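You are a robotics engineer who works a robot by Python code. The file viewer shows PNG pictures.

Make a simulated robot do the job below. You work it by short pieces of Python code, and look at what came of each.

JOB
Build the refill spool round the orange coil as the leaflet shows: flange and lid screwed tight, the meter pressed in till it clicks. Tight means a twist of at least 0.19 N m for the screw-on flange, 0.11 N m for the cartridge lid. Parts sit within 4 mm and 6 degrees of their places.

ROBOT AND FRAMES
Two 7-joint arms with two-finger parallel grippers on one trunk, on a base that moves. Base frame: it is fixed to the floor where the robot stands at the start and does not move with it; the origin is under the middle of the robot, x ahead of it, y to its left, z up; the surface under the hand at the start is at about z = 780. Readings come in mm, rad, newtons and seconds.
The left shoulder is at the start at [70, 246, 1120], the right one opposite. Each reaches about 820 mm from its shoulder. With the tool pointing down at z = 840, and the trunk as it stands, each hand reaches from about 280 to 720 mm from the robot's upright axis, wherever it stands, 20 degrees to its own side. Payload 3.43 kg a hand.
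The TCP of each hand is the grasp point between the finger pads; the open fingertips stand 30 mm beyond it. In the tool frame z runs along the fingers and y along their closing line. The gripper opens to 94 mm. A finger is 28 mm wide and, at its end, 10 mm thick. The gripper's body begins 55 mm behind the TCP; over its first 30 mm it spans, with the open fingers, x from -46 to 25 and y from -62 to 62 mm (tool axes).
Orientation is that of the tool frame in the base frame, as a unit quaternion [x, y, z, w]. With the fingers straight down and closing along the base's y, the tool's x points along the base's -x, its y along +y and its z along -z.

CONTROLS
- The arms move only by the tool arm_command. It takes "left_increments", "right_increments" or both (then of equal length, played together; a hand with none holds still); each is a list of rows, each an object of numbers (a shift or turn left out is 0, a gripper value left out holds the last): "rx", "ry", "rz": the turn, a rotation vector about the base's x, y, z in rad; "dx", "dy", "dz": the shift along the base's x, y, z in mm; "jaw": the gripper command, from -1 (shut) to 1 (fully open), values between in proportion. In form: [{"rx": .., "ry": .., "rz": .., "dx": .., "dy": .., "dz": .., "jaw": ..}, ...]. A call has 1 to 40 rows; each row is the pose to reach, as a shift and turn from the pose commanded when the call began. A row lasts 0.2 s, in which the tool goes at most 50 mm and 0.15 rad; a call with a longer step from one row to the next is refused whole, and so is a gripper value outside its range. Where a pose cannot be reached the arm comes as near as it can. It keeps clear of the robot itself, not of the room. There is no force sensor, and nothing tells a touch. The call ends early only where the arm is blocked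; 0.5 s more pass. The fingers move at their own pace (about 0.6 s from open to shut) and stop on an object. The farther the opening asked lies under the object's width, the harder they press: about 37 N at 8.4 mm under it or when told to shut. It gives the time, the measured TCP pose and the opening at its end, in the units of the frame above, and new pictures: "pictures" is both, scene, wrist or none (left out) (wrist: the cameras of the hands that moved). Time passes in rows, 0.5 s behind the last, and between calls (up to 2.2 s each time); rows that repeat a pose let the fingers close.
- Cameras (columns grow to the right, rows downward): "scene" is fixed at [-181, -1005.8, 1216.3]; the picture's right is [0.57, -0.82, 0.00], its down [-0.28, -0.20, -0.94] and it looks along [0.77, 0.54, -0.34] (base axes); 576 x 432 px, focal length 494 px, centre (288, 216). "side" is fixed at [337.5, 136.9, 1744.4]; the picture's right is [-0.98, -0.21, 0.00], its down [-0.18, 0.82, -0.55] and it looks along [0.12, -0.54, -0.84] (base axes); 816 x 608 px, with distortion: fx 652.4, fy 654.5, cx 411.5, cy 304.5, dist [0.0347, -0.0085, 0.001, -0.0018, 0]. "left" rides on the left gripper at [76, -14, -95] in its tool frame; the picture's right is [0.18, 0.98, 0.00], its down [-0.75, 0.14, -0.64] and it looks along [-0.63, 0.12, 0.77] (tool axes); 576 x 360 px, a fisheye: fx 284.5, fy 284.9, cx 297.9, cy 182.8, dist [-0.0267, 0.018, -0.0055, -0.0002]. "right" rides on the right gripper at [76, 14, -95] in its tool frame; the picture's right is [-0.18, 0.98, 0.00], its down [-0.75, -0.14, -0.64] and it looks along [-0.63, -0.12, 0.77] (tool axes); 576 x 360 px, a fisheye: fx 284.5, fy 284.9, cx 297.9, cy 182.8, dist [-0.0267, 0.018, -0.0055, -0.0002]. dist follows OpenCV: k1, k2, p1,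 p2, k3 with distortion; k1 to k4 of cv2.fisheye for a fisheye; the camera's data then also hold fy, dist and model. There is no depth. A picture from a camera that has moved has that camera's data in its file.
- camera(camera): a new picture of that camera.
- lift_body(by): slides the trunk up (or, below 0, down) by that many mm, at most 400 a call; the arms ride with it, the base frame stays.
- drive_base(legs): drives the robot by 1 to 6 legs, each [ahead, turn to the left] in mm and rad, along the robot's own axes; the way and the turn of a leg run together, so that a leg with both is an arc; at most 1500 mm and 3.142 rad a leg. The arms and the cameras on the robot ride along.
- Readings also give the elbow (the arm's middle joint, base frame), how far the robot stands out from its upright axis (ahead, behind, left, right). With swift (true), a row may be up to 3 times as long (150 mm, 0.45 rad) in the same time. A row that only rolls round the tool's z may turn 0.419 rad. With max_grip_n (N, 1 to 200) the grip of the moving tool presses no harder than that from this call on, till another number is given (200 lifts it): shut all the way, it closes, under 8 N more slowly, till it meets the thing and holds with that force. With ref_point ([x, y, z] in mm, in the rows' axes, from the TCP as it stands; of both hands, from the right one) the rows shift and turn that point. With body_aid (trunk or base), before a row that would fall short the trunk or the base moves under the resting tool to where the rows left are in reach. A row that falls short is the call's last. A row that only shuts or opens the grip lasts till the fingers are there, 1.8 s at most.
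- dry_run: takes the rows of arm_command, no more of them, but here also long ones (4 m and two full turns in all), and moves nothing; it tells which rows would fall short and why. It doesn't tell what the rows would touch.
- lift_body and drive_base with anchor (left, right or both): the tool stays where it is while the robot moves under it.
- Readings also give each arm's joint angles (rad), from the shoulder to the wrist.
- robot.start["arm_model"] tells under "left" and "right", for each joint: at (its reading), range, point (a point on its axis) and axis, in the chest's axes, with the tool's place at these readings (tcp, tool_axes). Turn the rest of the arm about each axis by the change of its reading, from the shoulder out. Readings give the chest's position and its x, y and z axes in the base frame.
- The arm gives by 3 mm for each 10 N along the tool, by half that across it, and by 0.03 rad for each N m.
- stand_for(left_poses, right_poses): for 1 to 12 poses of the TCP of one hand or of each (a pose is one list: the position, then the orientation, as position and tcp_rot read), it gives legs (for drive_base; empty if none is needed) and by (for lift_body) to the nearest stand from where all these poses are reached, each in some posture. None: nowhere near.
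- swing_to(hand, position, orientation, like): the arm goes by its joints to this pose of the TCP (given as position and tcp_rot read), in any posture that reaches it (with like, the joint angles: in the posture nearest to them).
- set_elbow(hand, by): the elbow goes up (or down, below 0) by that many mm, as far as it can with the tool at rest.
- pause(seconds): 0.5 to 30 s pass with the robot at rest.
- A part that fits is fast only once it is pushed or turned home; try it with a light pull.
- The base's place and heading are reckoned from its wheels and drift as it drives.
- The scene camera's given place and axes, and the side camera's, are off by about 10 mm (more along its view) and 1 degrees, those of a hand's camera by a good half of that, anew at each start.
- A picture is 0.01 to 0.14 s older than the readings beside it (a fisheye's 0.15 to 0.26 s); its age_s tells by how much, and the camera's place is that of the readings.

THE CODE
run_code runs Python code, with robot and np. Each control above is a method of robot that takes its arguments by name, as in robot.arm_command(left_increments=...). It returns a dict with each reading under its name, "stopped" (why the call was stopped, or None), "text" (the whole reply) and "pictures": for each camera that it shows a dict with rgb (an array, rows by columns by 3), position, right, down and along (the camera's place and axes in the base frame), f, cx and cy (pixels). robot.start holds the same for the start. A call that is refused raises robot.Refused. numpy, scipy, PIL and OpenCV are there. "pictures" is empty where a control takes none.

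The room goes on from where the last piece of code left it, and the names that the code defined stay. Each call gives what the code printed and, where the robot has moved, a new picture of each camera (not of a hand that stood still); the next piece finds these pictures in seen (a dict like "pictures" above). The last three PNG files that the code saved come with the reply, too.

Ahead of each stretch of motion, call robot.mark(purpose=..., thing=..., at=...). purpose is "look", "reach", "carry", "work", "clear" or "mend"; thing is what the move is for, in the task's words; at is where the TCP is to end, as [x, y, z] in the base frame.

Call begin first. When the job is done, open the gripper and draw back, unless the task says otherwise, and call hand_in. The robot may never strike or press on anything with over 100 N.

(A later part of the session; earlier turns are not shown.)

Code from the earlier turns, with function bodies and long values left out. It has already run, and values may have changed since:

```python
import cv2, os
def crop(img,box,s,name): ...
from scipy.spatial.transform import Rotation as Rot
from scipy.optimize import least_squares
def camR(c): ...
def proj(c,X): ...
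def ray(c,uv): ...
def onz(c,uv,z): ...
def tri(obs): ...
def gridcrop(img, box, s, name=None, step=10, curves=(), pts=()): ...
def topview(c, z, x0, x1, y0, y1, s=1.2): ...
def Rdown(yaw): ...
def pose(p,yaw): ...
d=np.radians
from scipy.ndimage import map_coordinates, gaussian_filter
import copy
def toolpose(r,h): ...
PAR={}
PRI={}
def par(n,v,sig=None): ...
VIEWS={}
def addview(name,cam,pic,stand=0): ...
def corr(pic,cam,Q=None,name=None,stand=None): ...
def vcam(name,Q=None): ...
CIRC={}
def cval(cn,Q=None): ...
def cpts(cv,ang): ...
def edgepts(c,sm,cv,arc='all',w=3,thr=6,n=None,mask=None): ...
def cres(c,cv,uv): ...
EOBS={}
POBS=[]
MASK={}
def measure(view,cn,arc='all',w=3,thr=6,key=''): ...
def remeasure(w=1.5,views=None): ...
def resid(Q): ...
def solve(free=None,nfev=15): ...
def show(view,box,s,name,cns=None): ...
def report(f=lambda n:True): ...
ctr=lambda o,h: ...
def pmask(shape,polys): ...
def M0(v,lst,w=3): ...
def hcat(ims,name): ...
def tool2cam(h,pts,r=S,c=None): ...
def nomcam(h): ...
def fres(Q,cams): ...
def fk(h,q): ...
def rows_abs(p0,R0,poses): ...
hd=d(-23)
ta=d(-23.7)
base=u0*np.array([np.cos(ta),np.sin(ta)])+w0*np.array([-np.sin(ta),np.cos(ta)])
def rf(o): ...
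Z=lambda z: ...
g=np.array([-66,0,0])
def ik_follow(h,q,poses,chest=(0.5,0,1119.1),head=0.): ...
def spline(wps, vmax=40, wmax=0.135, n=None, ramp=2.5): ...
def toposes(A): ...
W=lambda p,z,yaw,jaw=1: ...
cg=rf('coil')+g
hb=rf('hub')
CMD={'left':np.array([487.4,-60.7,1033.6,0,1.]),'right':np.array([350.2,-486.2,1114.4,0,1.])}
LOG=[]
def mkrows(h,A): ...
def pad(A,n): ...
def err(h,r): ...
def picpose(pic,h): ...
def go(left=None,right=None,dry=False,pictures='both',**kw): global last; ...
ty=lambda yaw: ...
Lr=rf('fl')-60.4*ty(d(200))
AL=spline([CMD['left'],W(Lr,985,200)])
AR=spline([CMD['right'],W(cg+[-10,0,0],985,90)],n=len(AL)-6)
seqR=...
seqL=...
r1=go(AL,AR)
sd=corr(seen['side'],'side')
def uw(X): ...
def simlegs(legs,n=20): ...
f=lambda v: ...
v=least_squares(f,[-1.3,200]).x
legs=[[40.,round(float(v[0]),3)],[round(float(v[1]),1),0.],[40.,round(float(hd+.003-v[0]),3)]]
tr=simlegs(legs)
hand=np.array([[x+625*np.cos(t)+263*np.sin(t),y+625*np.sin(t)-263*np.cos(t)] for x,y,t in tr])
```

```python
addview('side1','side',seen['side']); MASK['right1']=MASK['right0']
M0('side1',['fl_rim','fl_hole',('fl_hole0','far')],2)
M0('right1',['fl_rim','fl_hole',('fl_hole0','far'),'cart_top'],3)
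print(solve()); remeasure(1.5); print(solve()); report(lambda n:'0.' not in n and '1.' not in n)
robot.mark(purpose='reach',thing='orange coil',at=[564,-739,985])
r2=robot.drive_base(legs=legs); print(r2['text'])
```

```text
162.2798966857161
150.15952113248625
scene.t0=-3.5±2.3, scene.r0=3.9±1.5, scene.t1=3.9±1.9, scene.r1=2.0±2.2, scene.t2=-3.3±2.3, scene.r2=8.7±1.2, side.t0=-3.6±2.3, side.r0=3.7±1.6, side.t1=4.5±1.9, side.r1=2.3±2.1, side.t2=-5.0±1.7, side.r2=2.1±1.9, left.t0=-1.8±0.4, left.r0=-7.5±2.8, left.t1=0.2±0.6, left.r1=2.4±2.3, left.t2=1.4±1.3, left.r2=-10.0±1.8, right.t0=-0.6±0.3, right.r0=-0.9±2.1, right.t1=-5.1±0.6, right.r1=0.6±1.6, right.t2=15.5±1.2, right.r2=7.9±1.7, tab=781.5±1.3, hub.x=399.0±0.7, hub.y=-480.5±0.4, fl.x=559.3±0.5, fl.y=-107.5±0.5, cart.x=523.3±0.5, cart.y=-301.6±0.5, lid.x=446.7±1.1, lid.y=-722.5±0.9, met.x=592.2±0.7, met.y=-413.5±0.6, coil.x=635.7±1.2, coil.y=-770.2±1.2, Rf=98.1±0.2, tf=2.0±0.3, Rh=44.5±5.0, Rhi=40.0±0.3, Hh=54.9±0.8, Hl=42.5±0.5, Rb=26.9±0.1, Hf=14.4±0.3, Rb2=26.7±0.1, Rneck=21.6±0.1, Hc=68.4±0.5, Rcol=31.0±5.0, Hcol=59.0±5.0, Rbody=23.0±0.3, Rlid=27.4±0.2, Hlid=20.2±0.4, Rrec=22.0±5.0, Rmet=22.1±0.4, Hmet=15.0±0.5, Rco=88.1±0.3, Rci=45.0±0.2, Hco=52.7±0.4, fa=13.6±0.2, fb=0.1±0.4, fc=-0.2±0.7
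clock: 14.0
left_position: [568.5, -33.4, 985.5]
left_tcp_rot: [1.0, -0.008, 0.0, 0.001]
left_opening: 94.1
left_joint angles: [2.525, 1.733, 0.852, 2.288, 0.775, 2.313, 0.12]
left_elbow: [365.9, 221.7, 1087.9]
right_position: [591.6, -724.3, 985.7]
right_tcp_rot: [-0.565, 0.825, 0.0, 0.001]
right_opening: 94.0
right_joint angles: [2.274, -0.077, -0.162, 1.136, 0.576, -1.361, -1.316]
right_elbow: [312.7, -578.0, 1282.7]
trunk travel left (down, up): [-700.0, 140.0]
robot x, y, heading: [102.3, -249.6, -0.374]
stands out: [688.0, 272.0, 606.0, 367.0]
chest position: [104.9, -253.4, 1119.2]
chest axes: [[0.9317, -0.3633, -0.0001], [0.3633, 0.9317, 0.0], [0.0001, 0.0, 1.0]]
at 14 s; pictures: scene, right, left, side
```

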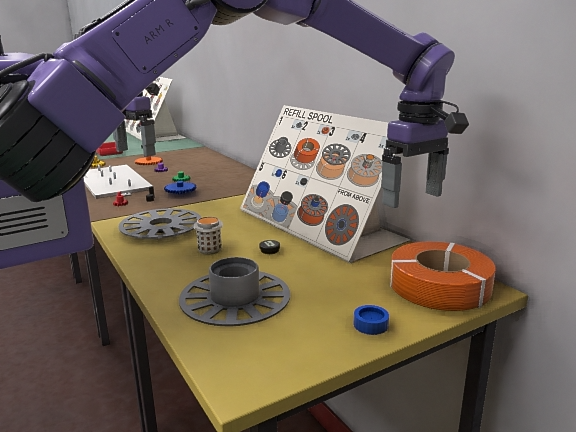

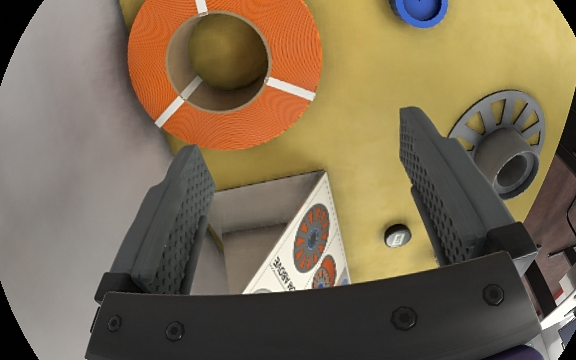

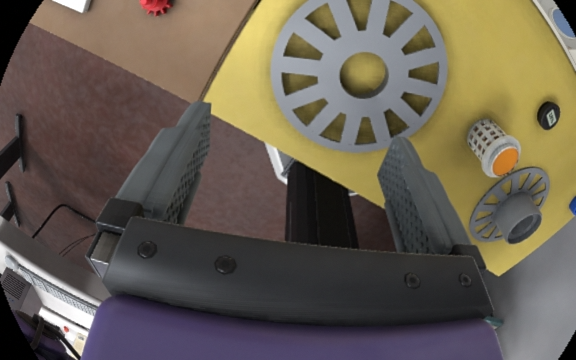

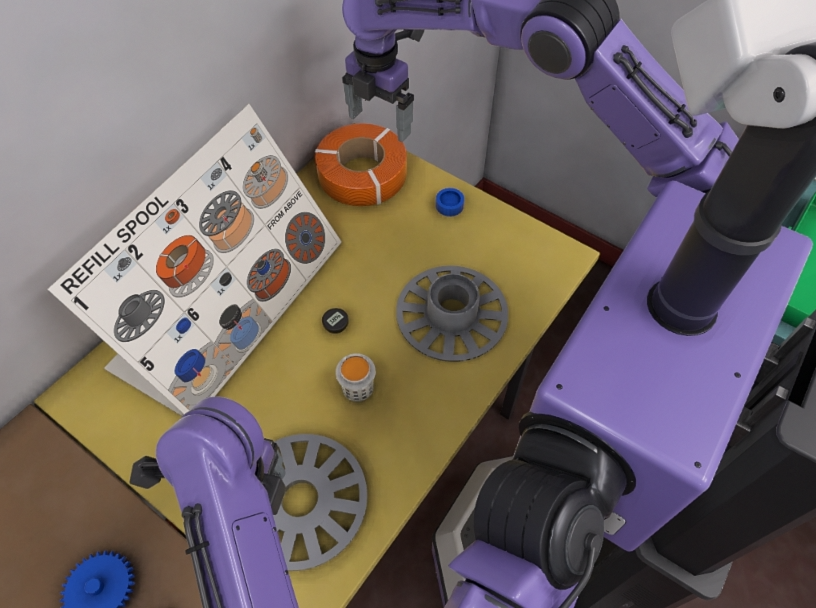

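```python
par('st0.x',0,8); par('st0.y',0,8); par('st0.a',0,.01)
addview('right2','right',seen['right'],1); addview('left2','left',seen['left'],1); MASK['right2']=MASK['right0']; MASK['left2']=MASK['left0']
for h in('left','right'):
    p,R=picpose(seen[h],h); p2,R2=toolpose(r2,h); print(h,p,p2,np.degrees((R*Rdown(0).inv()).as_rotvec()),np.degrees((R2*Rdown(0).inv()).as_rotvec()))
M0('right2',['coil_top','coil_in',('coil_in0','far'),('lid_top','far'),('met_top','far'),('hub_rim0','near')],5)
M0('left2',['fl_rim','fl_hole',('fl_hole0','far'),'cart_top',('met_top','far')],5)
show('right2',(110,0,576,270),3.2,'a.png',list(CIRC)); show('left2',(260,0,576,270),4.5,'b.png',list(CIRC))
```

```text
left [568.01 -32.45 984.23] [568.5 -33.4 985.5] [  0.09   0.37 179.14] [ -0.     0.18 179.08]
right [ 590.94 -724.33  985.27] [ 591.6 -724.3  985.7] [-0.14 -0.12 68.89] [ 0.   -0.12 68.81]
at 14 s; pictures: a.png, b.png
```

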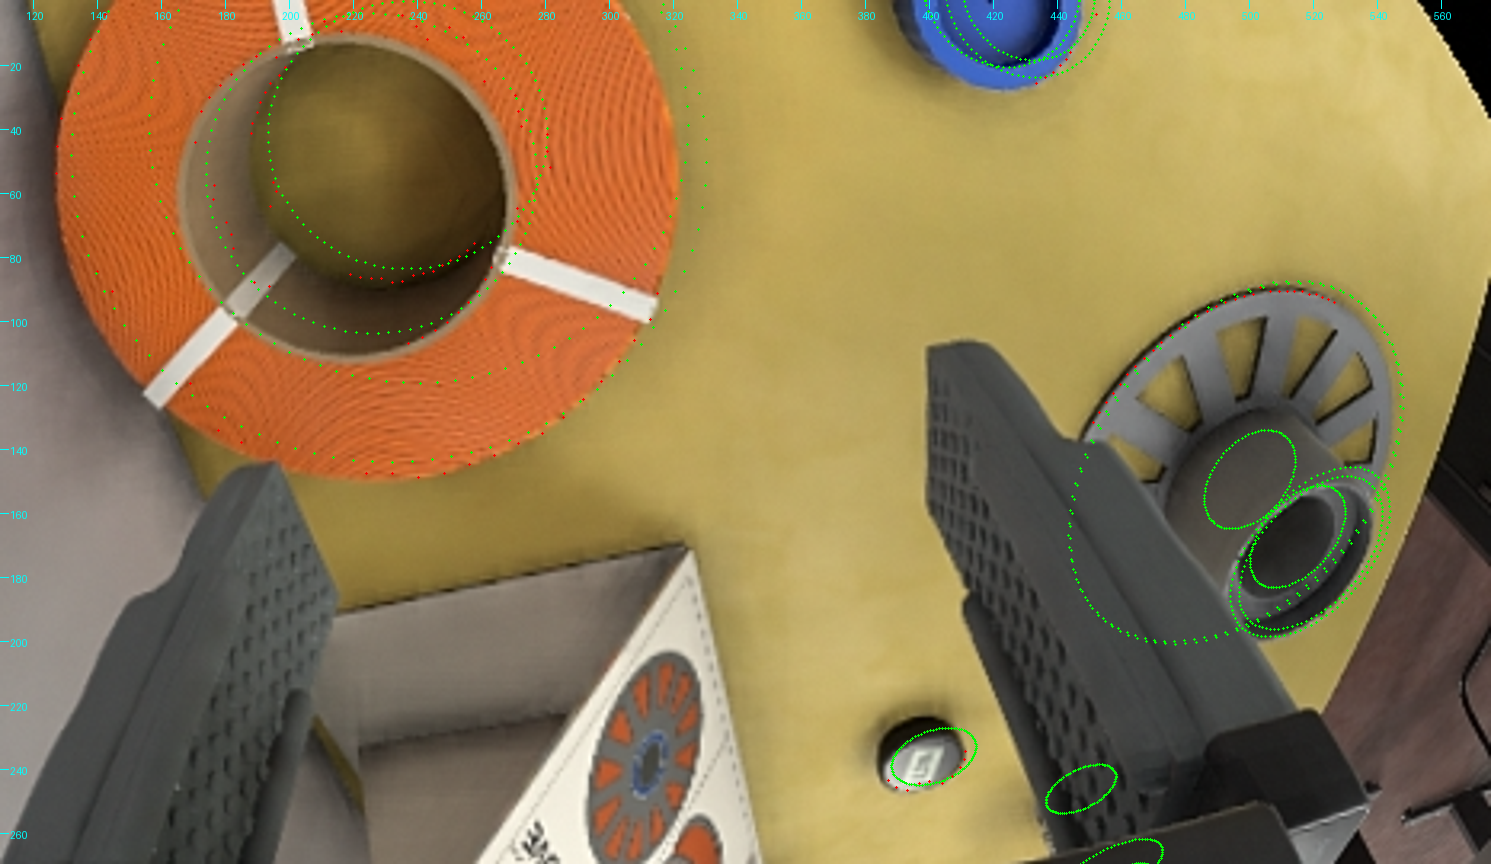

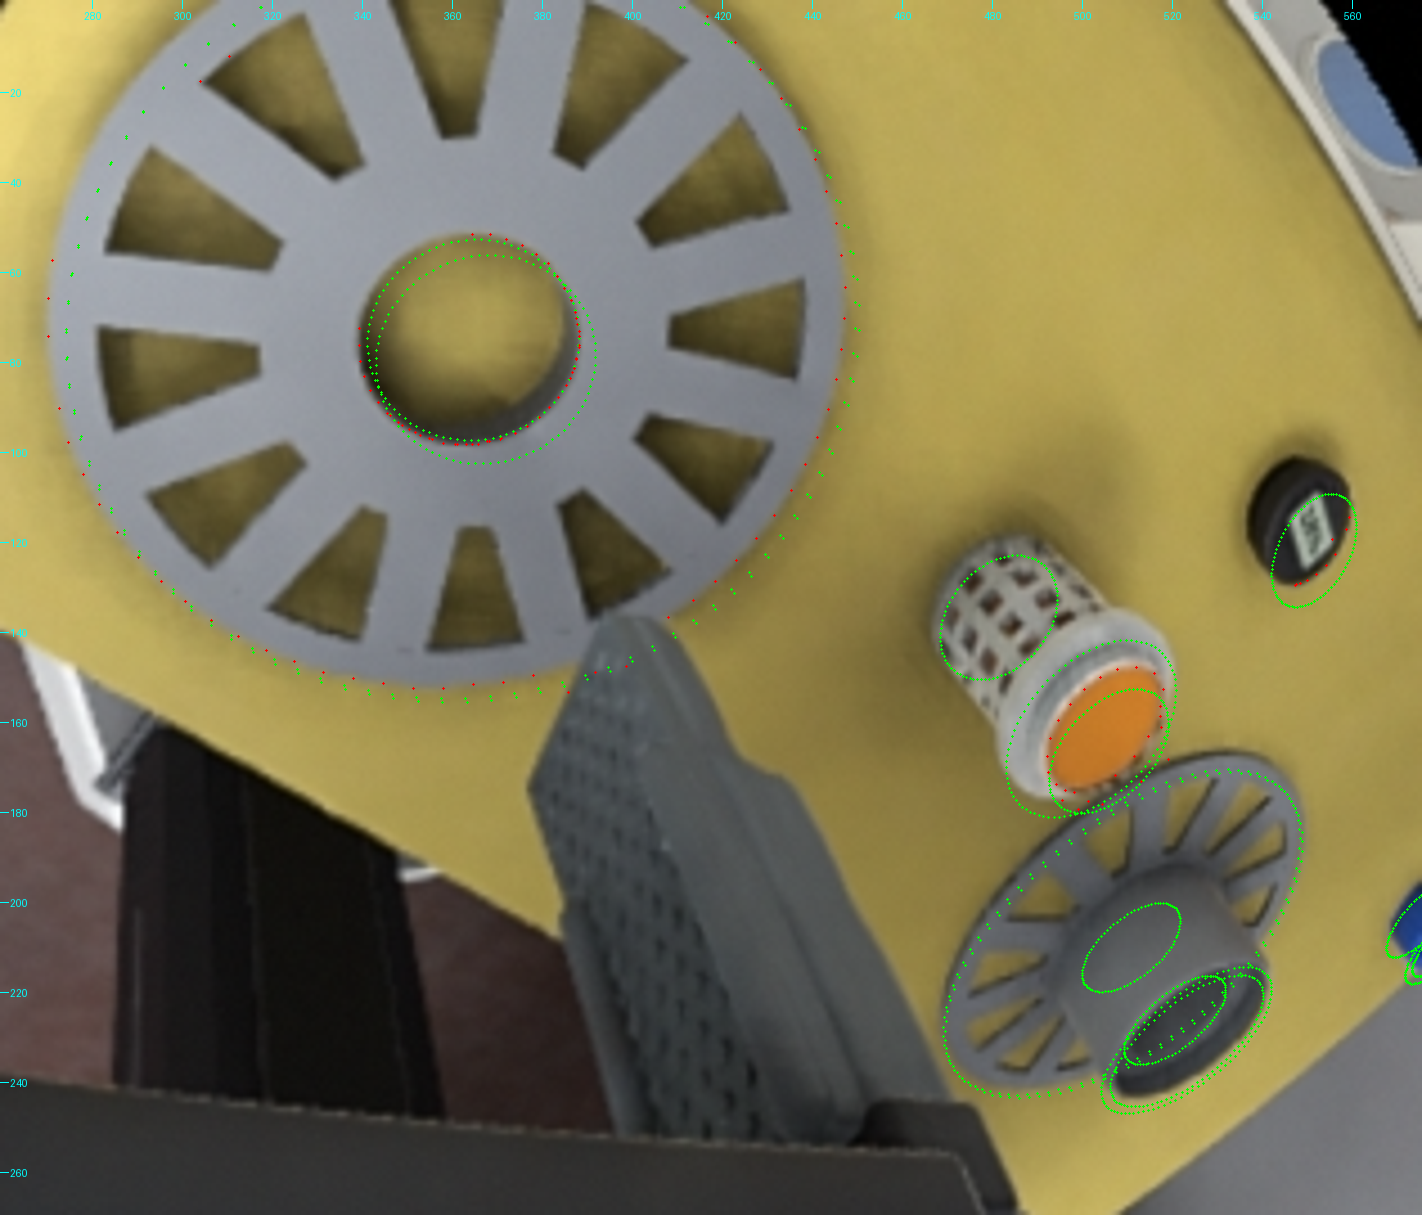

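```python
for k in [k for k in EOBS if k[0] in('right2','left2')]: del EOBS[k]
POBS[:]=[('left2',ctr('fl','Hf'),(363.8,74.8),.7),('left2',ctr('cart','Hc'),(505,161),.7),('left2',ctr('met','Hmet'),(550.7,117),.7),('right2',ctr('coil','Hco'),(217.5,60.5),1.5),('right2',ctr('met','Hmet'),(397.8,238),.7),('right2',ctr('hub','Hh'),(516.5,176),1.5)]
print(solve()); report(lambda n:n.startswith('st'))
par('Rcore',44,3); par('Rcob',88,3)
CIRC.update(coil_core=('coil',['tab','Hco'],'Rcore'),coil_in0=('coil',['tab'],'Rcore'))
M0('right2',['coil_top',('coil_core','all'),('coil_in0','far'),('lid_top','far'),('met_top','far'),('hub_rim0','near')],2.5)
M0('left2',['fl_rim','fl_hole',('fl_hole0','far'),'cart_top',('met_top','far'),('hub_rim0','near'),('hub_rim','far')],2.5)
POBS[:]=[]
print(solve()); remeasure(1.5); print(solve()); 
glob=lambda n:not any(n.startswith(v+'.') for v in VIEWS)
report(glob)
show('right2',(110,0,576,270),3.2,'a.png',list(CIRC)); show('left2',(260,0,576,270),4.5,'b.png',list(CIRC))
for k,o in EOBS.items():
    if len(o['uv']):
        e=cres(vcam(k[0]),cval(k[1]),o['uv']); print(k[0],k[1],len(e),round(np.median(e),2),round(1.48*np.median(abs(e-np.median(e))),2),end=' | ')
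```

```text
152.6358684405305
st0.x=4.1±1.2, st0.y=1.1±1.7, st0.a=4.0±2.6
269.8121733355181
223.1555131275608
scene.t0=7.5±1.8, scene.r0=4.7±1.4, scene.t1=2.4±1.7, scene.r1=-6.9±1.8, scene.t2=-4.0±1.6, scene.r2=5.0±0.9, side.t0=-1.5±1.9, side.r0=8.4±1.2, side.t1=11.0±1.6, side.r1=-6.1±1.6, side.t2=-7.1±1.5, side.r2=-3.5±1.4, left.t0=-2.5±0.3, left.r0=-10.2±1.8, left.t1=-0.0±0.6, left.r1=6.2±1.3, left.t2=0.0±1.1, left.r2=-8.6±1.2, right.t0=-0.1±0.3, right.r0=-1.2±1.4, right.t1=-5.0±0.5, right.r1=-2.6±1.3, right.t2=14.3±1.1, right.r2=6.6±1.3, tab=780.6±1.0, hub.x=406.0±0.5, hub.y=-478.5±0.4, fl.x=563.0±0.5, fl.y=-103.3±0.4, cart.x=528.6±0.4, cart.y=-298.3±0.5, lid.x=456.6±0.6, lid.y=-722.7±0.5, met.x=599.1±0.4, met.y=-410.1±0.5, coil.x=646.7±0.5, coil.y=-769.1±0.6, Rf=98.3±0.1, tf=2.2±0.2, Rh=44.5±5.0, Rhi=40.2±0.3, Hh=55.3±0.8, Hl=42.6±0.5, Rb=27.0±0.1, Hf=14.6±0.2, Rb2=26.8±0.1, Rneck=21.5±0.1, Hc=69.0±0.3, Rcol=31.0±5.0, Hcol=59.0±5.0, Rbody=22.8±0.3, Rlid=28.2±0.2, Hlid=18.4±0.4, Rrec=22.0±5.0, Rmet=22.3±0.3, Hmet=14.8±0.4, Rco=89.0±0.2, Rci=45.3±0.3, Hco=52.6±0.3, fa=13.7±0.2, fb=0.6±0.3, fc=-0.2±0.7, st0.x=2.4±0.7, st0.y=-1.5±0.7, st0.a=9.7±1.2, Rcore=45.2±0.1, Rcob=88.0±3.0
right0 hub_rim 62 -0.39 0.15 | right0 hub_topi 23 -0.01 0.14 | right0 hub_ledge 40 -0.01 0.11 | right0 hub_bore0 15 -0.26 0.85 | right0 fl_rim 34 -0.02 0.04 | right0 fl_rim0 30 0.2 0.18 | right0 fl_hole 22 0.09 0.23 | right0 fl_hole0 9 0.27 0.15 | right0 lid_top 13 0.03 0.02 | right0 lid_bot 11 -0.09 0.17 | right0 met_top 10 -0.19 0.07 | left0 fl_rim 62 -0.09 0.25 | left0 fl_hole 41 0.01 0.07 | left0 fl_hole0 14 -0.13 0.21 | left0 cart_top 31 -0.0 0.16 | left0 cart_bot 9 0.19 0.14 | left0 met_top 10 0.14 0.11 | left0 hub_rim0 20 0.14 0.13 | side0 hub_rim 47 -0.11 0.15 | side0 hub_rim0 42 0.23 0.08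 | side0 hub_topi 17 0.03 0.17 | side0 hub_ledge 30 0.11 0.09 | side0 hub_bore0 9 0.67 0.46 | side0 fl_rim 23 0.08 0.12 | side0 cart_top 27 -0.01 0.18 | side0 cart_bot 8 -0.14 0.44 | side0 met_top 11 -0.01 0.05 | side0 lid_top 11 0.03 0.15 | side0 lid_bot 10 -0.15 0.15 | side0 coil_top 36 0.0 0.19 | side0 coil_in 39 -0.01 0.33 | side0 coil_bot 31 -0.05 0.18 | side0 coil_in0 9 0.08 0.56 | scene0 hub_rim 22 -0.07 0.2 | scene0 hub_rim0 38 -1.3 0.35 | scene0 fl_rim 21 0.19 0.24 | scene0 fl_rim0 23 0.2 0.2 | scene0 fl_hole 16 0.36 0.21 | scene0 met_top 10 -0.03 0.19 | scene0 lid_top 13 -0.17 0.33 | scene0 lid_bot 11 -0.25 0.18 | scene0 coil_top 35 0.16 0.16 | scene0 coil_in 40 0.02 0.21 | scene0 coil_bot 34 0.03 0.13 | side1 fl_rim 70 0.04 0.11 | side1 fl_hole 38 0.0 0.16 | side1 fl_hole0 12 -0.08 0.34 | right1 fl_rim 46 -0.11 0.12 | right1 fl_hole 39 -0.02 0.11 | right1 fl_hole0 15 0.04 0.14 | right1 cart_top 34 -0.09 0.18 | right2 coil_top 47 0.07 0.55 | right2 coil_core 67 0.08 0.24 | right2 coil_in0 34 -0.16 0.27 | right2 lid_top 13 0.14 0.09 | right2 met_top 9 0.28 0.48 | right2 hub_rim0 31 0.24 0.17 | left2 fl_rim 54 -0.04 0.13 | left2 fl_hole 50 0.02 0.08 | left2 fl_hole0 16 0.0 0.21 | left2 cart_top 28 0.65 0.45 | left2 met_top 10 -0.13 0.17 | left2 hub_rim0 33 -0.23 0.1 | left2 hub_rim 22 -0.76 0.87 |
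at 14 s; pictures: a.png, b.png
```

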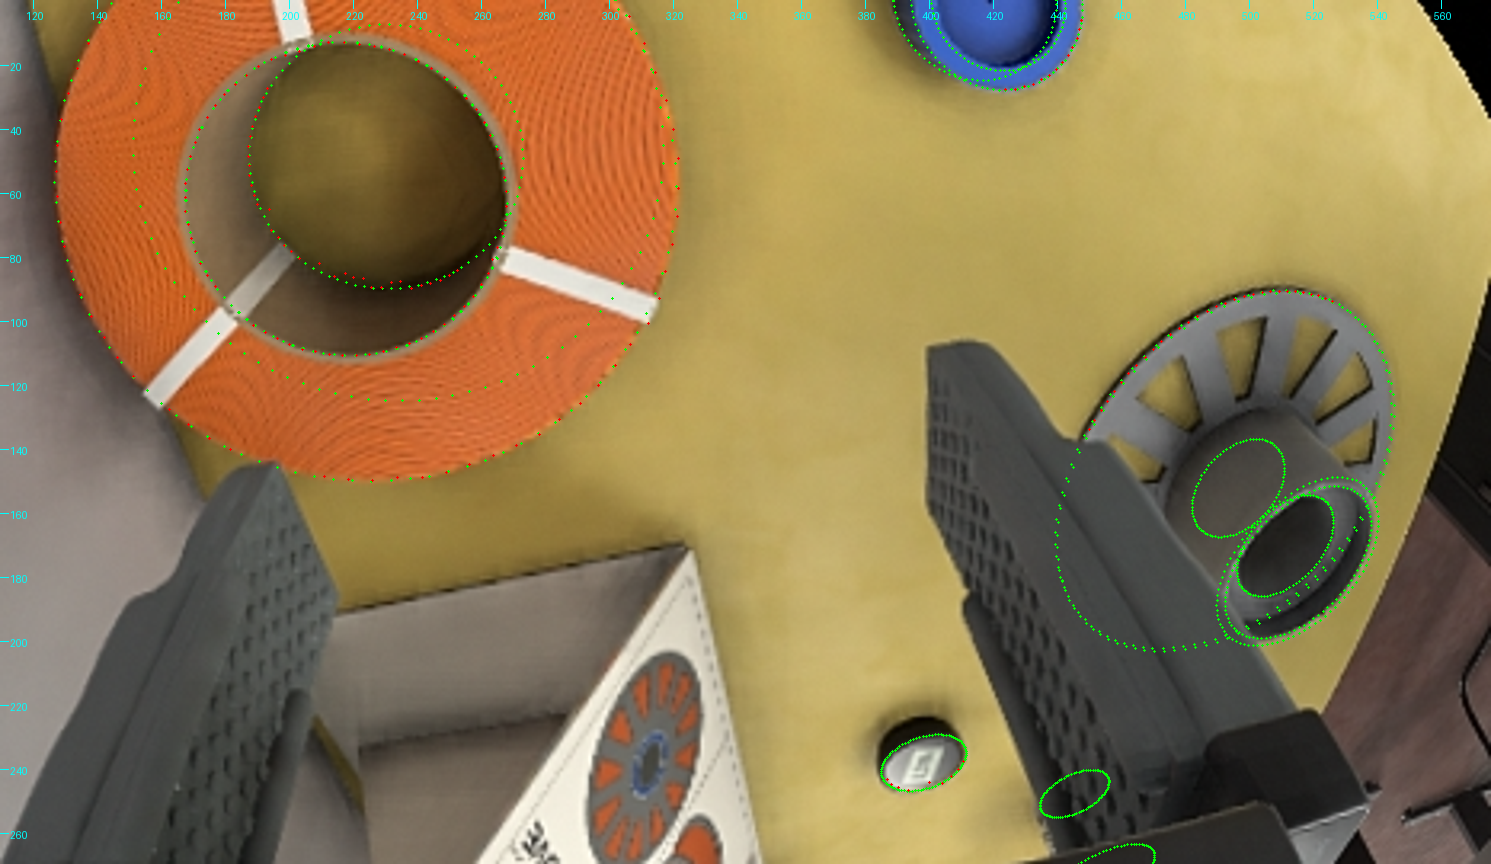

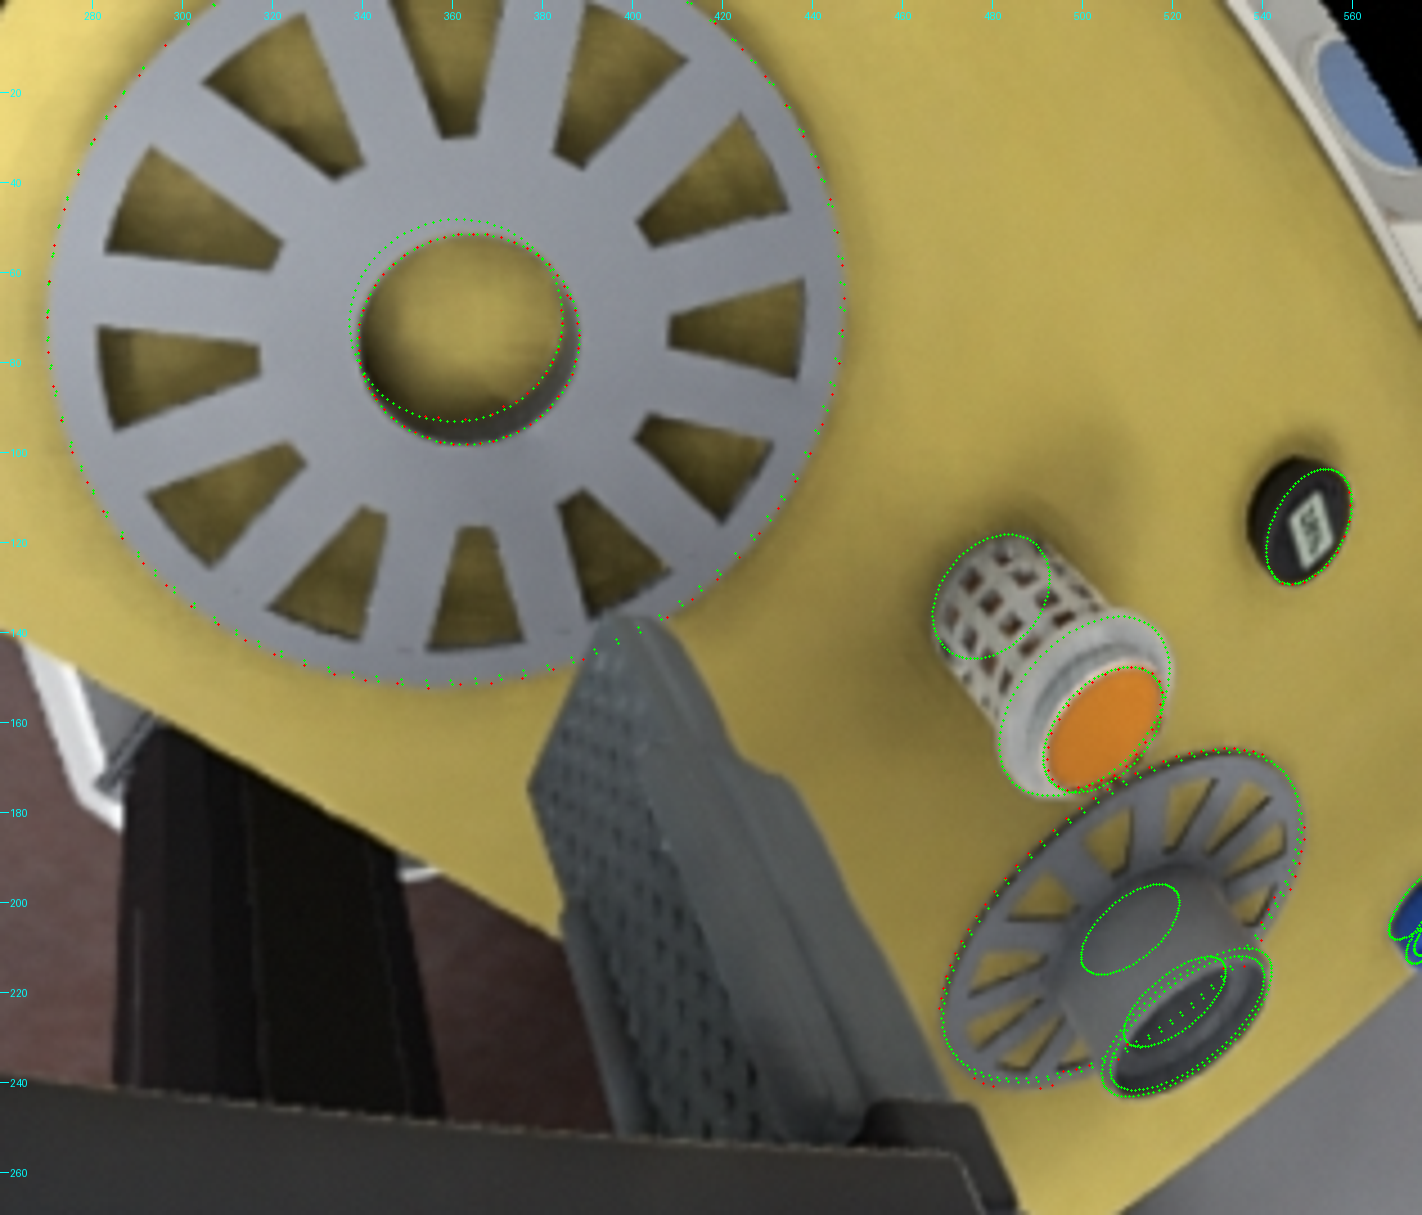

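```python
for v,V in VIEWS.items():
    if V['cam'] in('left','right'):
        for i in range(3): PRI[f'{v}.t{i}']=(0,.6); PRI[f'{v}.r{i}']=(0,.0015)
def addview(name,cam,pic,stand=1,mask=None):
    VIEWS[name]=dict(cam=cam,pic=pic,stand=stand,sm=gaussian_filter(pic['rgb'].astype(float),(0.5,0.5,0)))
    if mask is not None: MASK[name]=mask
    if cam in('left','right'):
        for i in range(3): par(f'{name}.t{i}',0,0.6); par(f'{name}.r{i}',0,0.0015)
del EOBS[('scene0','hub_rim0','near')]; del EOBS[('left2','hub_rim','far')]
M0('scene0',[('hub_rim','near')],1.5)
print(solve()); report(glob)
CMD['right']=np.array([591.3,-724.8,985.2,d(68.75),1.]); CMD['left']=np.array([568.3,-33.3,985,d(178.9),1.])
C=lambda o:np.array([PAR[o+'.x'],PAR[o+'.y'],0.])
yc=72; cgp=C('coil')+66.05*ty(d(yc)); ztop=PAR['tab']+PAR['Hco']; zg=ztop-14+30; print(cgp,ztop,zg)
A=spline([CMD['right'],W(cgp,905,yc,.6),W(cgp,zg,yc,.45)],vmax=32)
go(right=A,dry=True)
robot.mark(purpose='reach',thing='orange coil',at=[float(cgp[0]),float(cgp[1]),float(zg)])
r3=go(right=A)
```

```text
188.85593578132392
scene.t0=7.2±2.0, scene.r0=3.7±1.4, scene.t1=1.1±1.7, scene.r1=-6.2±2.0, scene.t2=-3.6±1.9, scene.r2=5.8±1.0, side.t0=-1.7±2.1, side.r0=7.9±1.3, side.t1=9.9±1.8, side.r1=-5.9±1.8, side.t2=-7.4±1.9, side.r2=-3.3±1.7, left.t0=-2.4±0.3, left.r0=-10.3±2.0, left.t1=-0.0±0.6, left.r1=6.2±1.7, left.t2=-0.3±1.3, left.r2=-8.3±1.6, right.t0=0.0±0.3, right.r0=-1.6±1.7, right.t1=-5.0±0.5, right.r1=-3.0±1.6, right.t2=13.9±1.3, right.r2=6.8±1.6, tab=781.1±1.1, hub.x=406.1±0.6, hub.y=-478.8±0.6, fl.x=563.2±0.8, fl.y=-103.7±0.6, cart.x=528.8±0.6, cart.y=-298.7±0.6, lid.x=456.6±0.8, lid.y=-722.9±0.7, met.x=599.2±0.6, met.y=-410.5±0.7, coil.x=646.5±0.8, coil.y=-769.3±0.9, Rf=98.4±0.2, tf=1.8±0.2, Rh=44.5±5.0, Rhi=40.3±0.3,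 Hh=55.2±0.8, Hl=42.5±0.5, Rb=27.0±0.1, Hf=14.5±0.2, Rb2=26.8±0.1, Rneck=21.5±0.1, Hc=68.8±0.4, Rcol=31.0±5.0, Hcol=59.0±5.0, Rbody=22.9±0.3, Rlid=28.1±0.2, Hlid=18.6±0.4, Rrec=22.0±5.0, Rmet=22.2±0.3, Hmet=14.9±0.4, Rco=89.0±0.2, Rci=45.3±0.3, Hco=52.5±0.3, fa=13.8±0.2, fb=0.7±0.4, fc=-0.1±0.7, st0.x=2.7±1.1, st0.y=-1.9±1.0, st0.a=9.9±1.5, Rcore=45.3±0.1, Rcob=88.0±3.0
[ 583.73 -748.89    0.  ] 833.5794188788611 849.5794188788611
dry 7 rows: every row is in reach
t 16.0 rows 7 stopped None chest [104.9, -253.3, 1119.2]
right: cmd [ 583.73 -748.89  849.58] yaw 72.0 | dp [ 0.87 -0.01  0.42] drot(mrad) [0.   0.   3.16] open 68.7 q [2.011, -0.014, -0.154, 1.093, 0.473, -1.089, -1.499]
    by camera data: dp [-0.68  0.19  0.06] drot [-1.7   1.15  0.74]
at 16 s; pictures: scene, right, side
```

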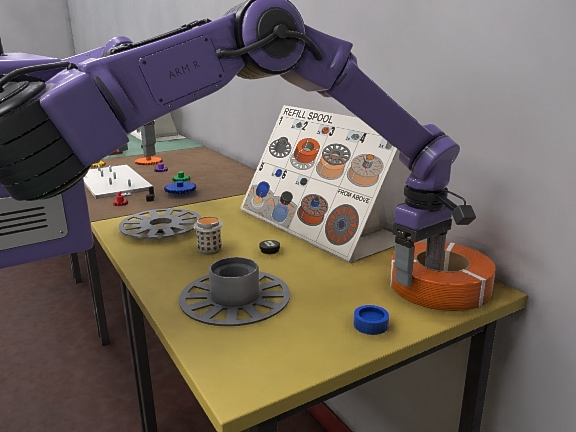

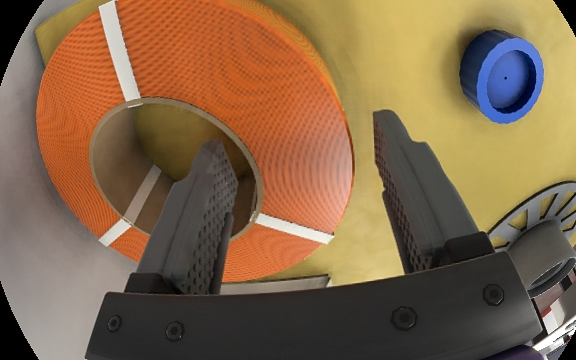

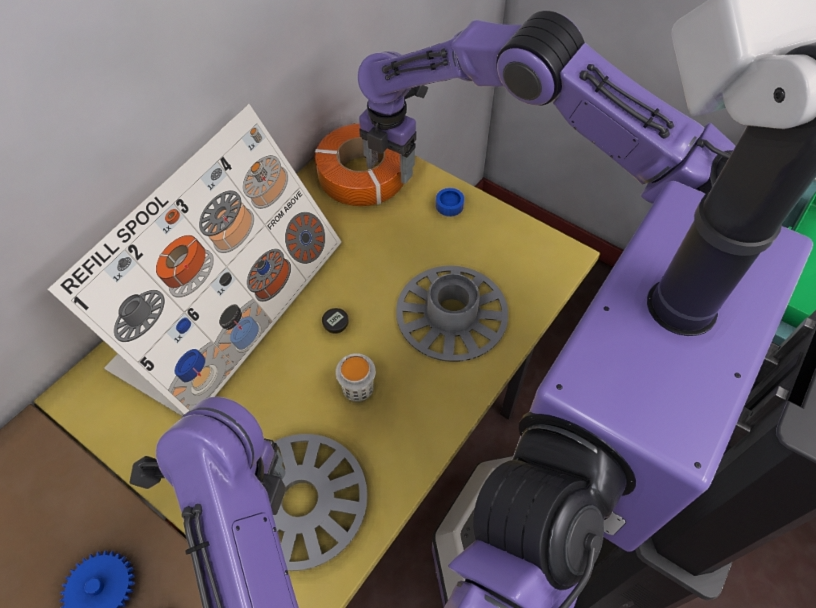

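```python
def fmask(h,op,grow=7):
    c=corr(nomcam(h),h); m=np.zeros((360,576),np.uint8)
    for s in(-1,1):
        for (z0,z1,t0,t1) in((30,8,10,12),(8,-55,19,21)):
            pts=[(x,s*(op/2+y),z) for x in(-14.5,14.5) for z,t in((z0,t0),((z0+z1)/2,(t0+t1)/2),(z1,t1)) for y in(-2 if z<12 else 0,t)]
            cv2.fillConvexPoly(m,cv2.convexHull(np.int32(proj(c,pts))),1)
    body=[(85,359),(95,270),(250,292),(400,274),(490,225),(535,225),(576,359)] if h=='right' else [(70,359),(85,235),(105,198),(145,205),(250,236),(480,243),(500,359)]
    cv2.fillPoly(m,[np.int32(body)],1)
    return cv2.dilate(m,np.ones((grow,grow),np.uint8))>0
addview('right3','right',seen['right'],mask=fmask('right',68.7))
M0('right3',[('coil_top','far'),'coil_core',('coil_in0','far'),('lid_top','far'),('lid_bot','near'),'lid_rec',('hub_rim0','near')],3)
print(solve()); remeasure(1.5,['right3']); print(solve()); report(glob)
show('right3',(20,0,400,290),3.8,'a.png',list(CIRC)); show('right3',(440,10,576,300),5,'b.png',list(CIRC))
```

```text
252.06065622382107
233.5238297701781
scene.t0=7.9±1.8, scene.r0=2.5±1.3, scene.t1=0.1±1.7, scene.r1=-7.0±1.9, scene.t2=-2.8±1.8, scene.r2=6.1±0.9, side.t0=-4.2±2.0, side.r0=7.1±1.3, side.t1=9.0±1.8, side.r1=-3.8±1.7, side.t2=-7.9±1.8, side.r2=-4.8±1.5, left.t0=-2.4±0.3, left.r0=-10.1±2.0, left.t1=0.0±0.6, left.r1=6.3±1.7, left.t2=-0.3±1.3, left.r2=-8.3±1.5, right.t0=0.0±0.3, right.r0=-2.6±1.4, right.t1=-5.1±0.5, right.r1=-3.1±1.4, right.t2=13.6±1.2, right.r2=6.5±1.4, tab=780.7±1.1, hub.x=406.1±0.5, hub.y=-479.1±0.5, fl.x=563.3±0.7, fl.y=-103.6±0.6, cart.x=528.9±0.6, cart.y=-298.7±0.6, lid.x=456.4±0.6, lid.y=-722.7±0.6, met.x=599.2±0.5, met.y=-410.3±0.6, coil.x=646.7±0.6, coil.y=-769.2±0.7, Rf=98.4±0.1, tf=2.2±0.2, Rh=44.5±5.0, Rhi=40.4±0.3, Hh=55.7±0.8, Hl=42.7±0.5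, Rb=27.0±0.1, Hf=14.7±0.2, Rb2=26.8±0.1, Rneck=21.5±0.1, Hc=69.0±0.4, Rcol=31.0±5.0, Hcol=59.0±5.0, Rbody=22.9±0.3, Rlid=27.6±0.1, Hlid=20.3±0.2, Rrec=20.4±0.1, Rmet=22.3±0.3, Hmet=15.1±0.4, Rco=88.9±0.2, Rci=45.2±0.3, Hco=52.4±0.2, fa=13.8±0.2, fb=0.8±0.4, fc=-0.1±0.7, st0.x=2.6±1.0, st0.y=-2.0±1.0, st0.a=10.2±1.4, Rcore=45.5±0.1, Rcob=88.0±3.0
at 16 s; pictures: a.png, b.png
```

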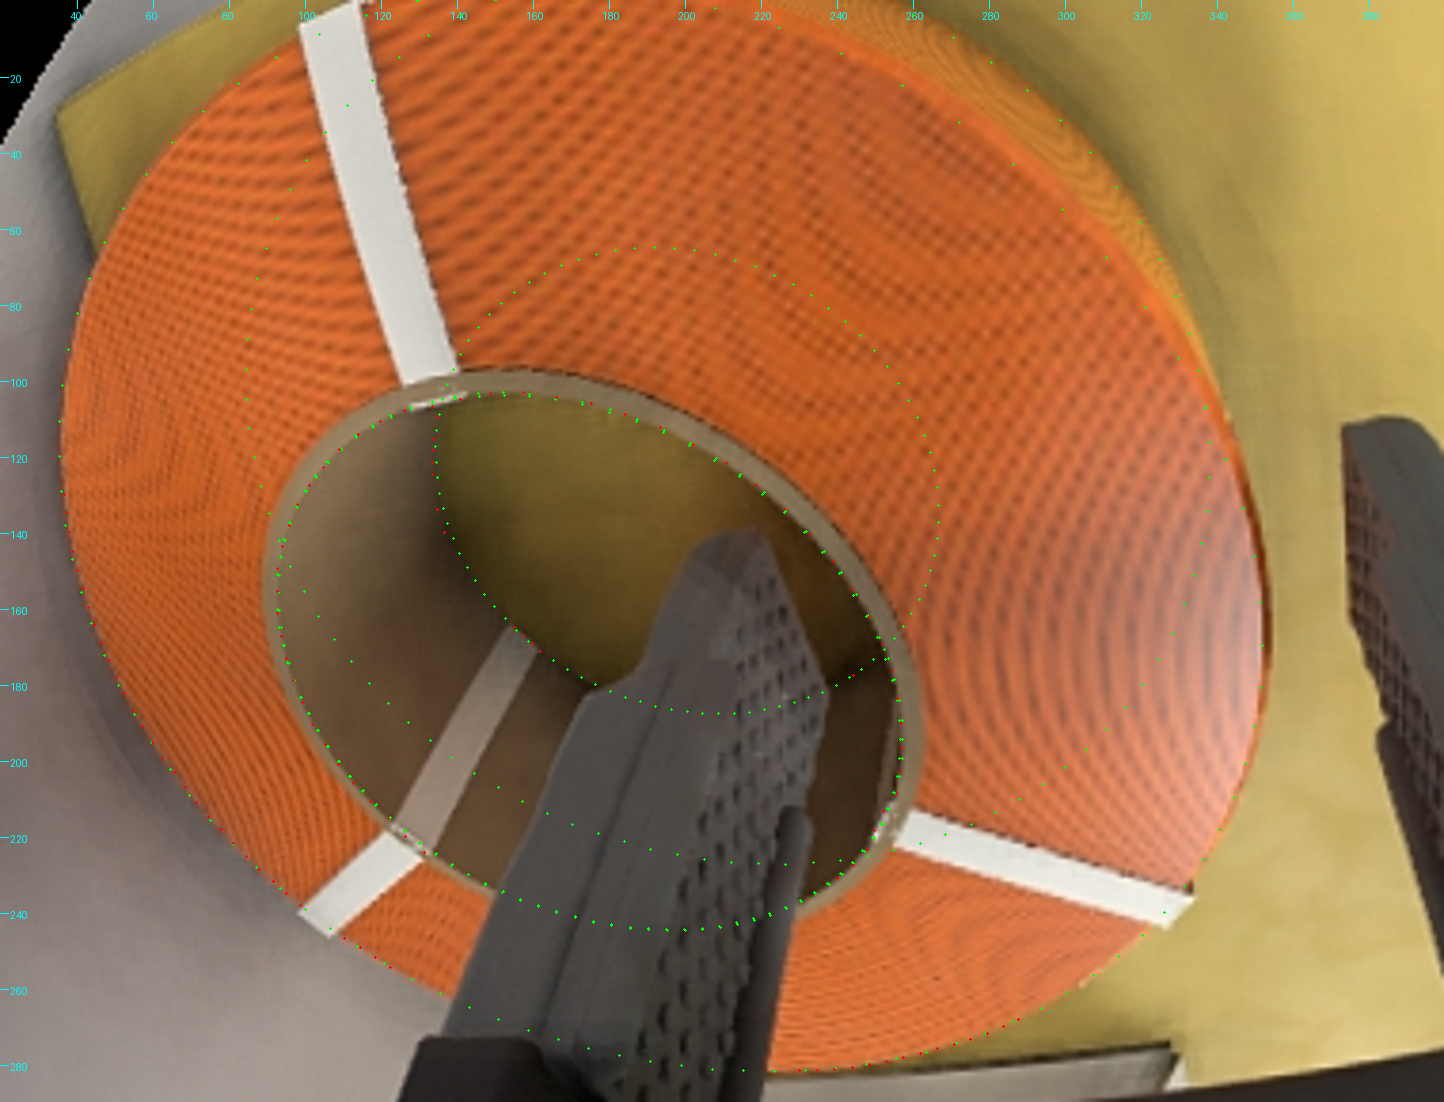

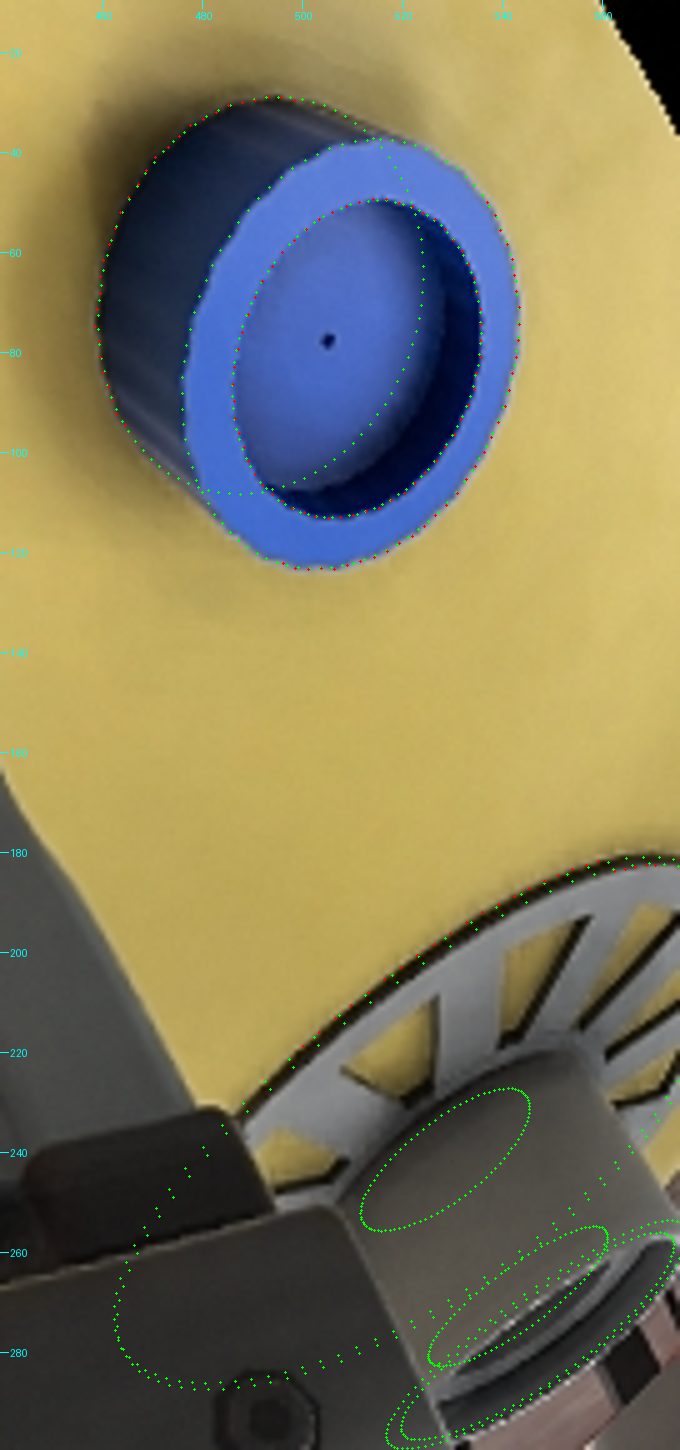

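```python
def jawrow(h,j,n=1): a=CMD[h].copy(); a[4]=j; return np.array([a]*n)
r4a=go(right=jawrow('right',-1),pictures='wrist')
zc=zg+80
robot.mark(purpose='carry',thing='orange coil',at=[float(cgp[0]),float(cgp[1]),float(zc)])
r4=go(right=spline([CMD['right'],W(cgp,zc,yc,-1)],vmax=20))
```

```text
t 17.0 rows 1 stopped None chest [104.8, -253.2, 1119.2]
right: cmd [ 583.73 -748.89  849.58] yaw 72.0 | dp [0.67 0.19 0.42] drot(mrad) [-2.79  0.44  0.37] open 47.1 q [2.011, -0.014, -0.154, 1.093, 0.473, -1.089, -1.497]
    by camera data: dp [-0.85  0.38  0.03] drot [-2.13  1.11 -1.11]
t 19.2 rows 7 stopped None chest [106.7, -253.6, 1118.7]
right: cmd [ 583.73 -748.89  929.58] yaw 72.0 | dp [ 0.77 -1.11 -1.48] drot(mrad) [2.06 3.97 0.37] open 46.8 q [2.175, -0.019, -0.159, 1.134, 0.506, -1.243, -1.445]
    by camera data: dp [-0.61 -0.27 -1.39] drot [4.25 2.87 0.26]
at 19 s; pictures: scene, right, side
```

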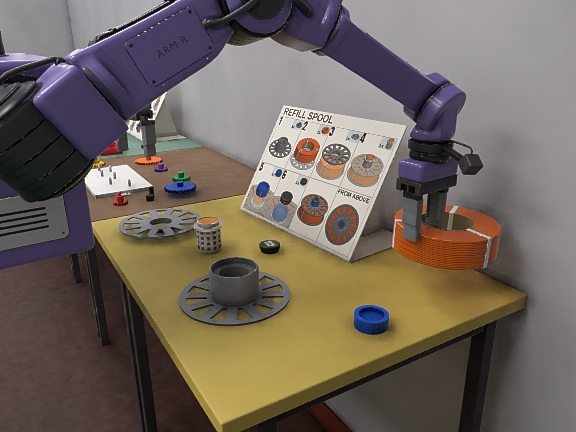

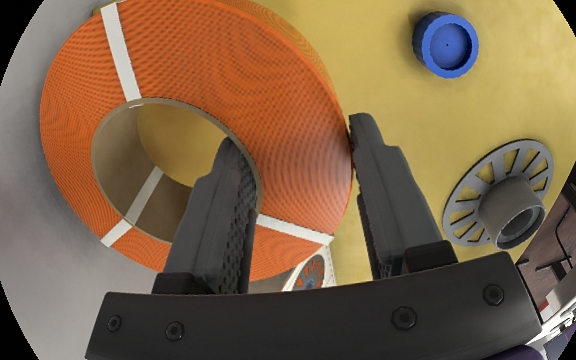

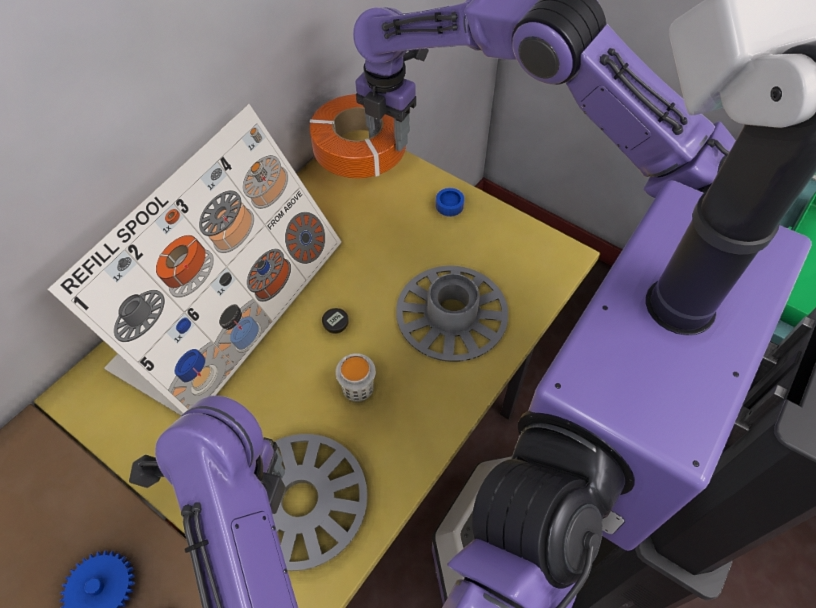

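```python
def xform(c,o,R):
    # camera expressed in the object's frame (origin o, rotation R)
    c=dict(c); M=camR(c)@R.as_matrix(); c['position']=R.inv().apply(np.array(c['position'])-o); c['right'],c['down'],c['along']=M; return c
def fitobj(items,o0,tilt0=(0,0),ws=(4,2,1.5),sig=(20,20,20,.1,.1),draw=None):
    # items: (cam, smoothed img, mask, [(z,r,arc),...]) ; object origin o, tilt rx, ry
    x=np.r_[o0,tilt0].astype(float); x0=x.copy(); mk=lambda x:(x[:3],Rot.from_rotvec([x[3],x[4],0]))
    for w in ws:
        ob=[(c,(0,0,z,r),edgepts(xform(c,*mk(x)),sm,(0,0,z,r),arc,w,mask=m)) for c,sm,m,cs in items for z,r,arc in cs]
        ob=[o for o in ob if len(o[2])]
        def f(x):
            out=[]
            for c,cv,uv in ob:
                e=cres(xform(c,*mk(x)),cv,uv)/.4; out.append(np.sign(e)*np.sqrt(2*np.log1p(e*e/2))*min(1,np.sqrt(12/len(e))))
            return np.concatenate(out+[(x-x0)/sig])
        r=least_squares(f,x,x_scale=[1,1,1,.01,.01]); x=r.x
    sg=np.sqrt(np.diag(np.linalg.inv(r.jac.T@r.jac)))
    print('obj',x[:3],'tilt mrad',x[3:]*1000,'±',sg[:3],sg[3:]*1000,'res',[(len(uv),round(float(np.median(cres(xform(c,*mk(x)),cv,uv))),2),round(float(np.median(abs(cres(xform(c,*mk(x)),cv,uv)))),2)) for c,cv,uv in ob])
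    if draw:
        i,box,s,name=draw; c=items[i][0]
        gridcrop(c['rgb'],box,s,name,step=20,curves=[np.vstack([proj(xform(c,*mk(x)),cpts((0,0,z,r),np.linspace(0,6.283,120))) for z,r,a in items[i][3]]),np.vstack([uv for cc,cv,uv in ob if cc is c])])
    return mk(x)
smo=lambda pic:gaussian_filter(pic['rgb'].astype(float),(0.5,0.5,0))
addview('right4','right',seen['right'],mask=fmask('right',46.8))
M0('right4',[('lid_top','far'),('lid_bot','near'),'lid_rec',('hub_rim0','near'),('hub_topi','near'),('hub_ledge','far')],2)
print(solve()); remeasure(1.5,['right4']); print(solve()); report(lambda n:n[:3] in('hub','lid','tab','Hh','Hl') or n.startswith('right4'))
coilC=[(0,PAR['Rco'],'far'),(0,PAR['Rcore'],'all'),(-PAR['Hco'],PAR['Rcore'],'far')]
o,R=fitobj([(vcam('right4'),smo(seen['right']),MASK['right4'],coilC)],C('coil')+Z(ztop+77),draw=(0,(20,0,400,290),3.5,'a.png'))
print('axis',R.apply([0,0,1])*1000)
pt,Rt=picpose(vcam('right4') if 0 else seen['right'],'right'); print('in tool',Rt.inv().apply(o-pt),Rt.inv().apply(R.apply([0,0,1]))*1000)
o2,R2=fitobj([(corr(seen['scene'],'scene'),smo(seen['scene']),pmask((432,576),[[(400,180),(452,180),(452,245),(400,245)]]),[(0,PAR['Rco'],'far'),(-PAR['Hco'],PAR['Rco'],'near')]),(corr(seen['side'],'side'),smo(seen['side']),pmask((608,816),[[(357,60),(420,60),(420,150),(365,140)]]),[(0,PAR['Rco'],'far'),(0,PAR['Rci'],'all'),(-PAR['Hco'],PAR['Rco'],'near')])],o,R.as_rotvec()[:2],draw=(0,(380,190,520,280),8,'b.png'))
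show('right4',(420,120,576,270),7,'c.png',list(CIRC))
```

```text
270.955031789902
260.1641783580876
tab=780.6±1.1, hub.x=406.5±0.5, hub.y=-479.1±0.5, lid.x=457.2±0.6, lid.y=-723.0±0.5, Hh=56.5±0.4, Hl=43.6±0.4, right4.t0=1.2±0.4, right4.r0=2.4±1.3, right4.t1=-0.0±0.4, right4.r1=-0.3±1.2, right4.t2=-0.1±0.4, right4.r2=0.4±1.2
obj [ 646.78 -771.46  909.75] tilt mrad [54.95 18.27] ± [0.29 0.13 0.3 ] [2.73 2.48] res [(43, -0.06, 0.31), (34, -0.1, 0.54), (31, 0.11, 0.26)]
axis [ 18.26 -54.92 998.32]
in tool [  1.62 -67.52  18.16] [  43.45  -30.3  -998.6 ]
obj [ 647.96 -768.66  909.8 ] tilt mrad [27.26 13.59] ± [0.32 0.33 0.27] [4.19 2.87] res [(16, 0.03, 0.04), (33, 0.04, 0.11), (19, 0.01, 0.05), (22, -0.13, 0.41), (32, -0.04, 0.06)]
at 19 s; pictures: a.png, b.png, c.png
```

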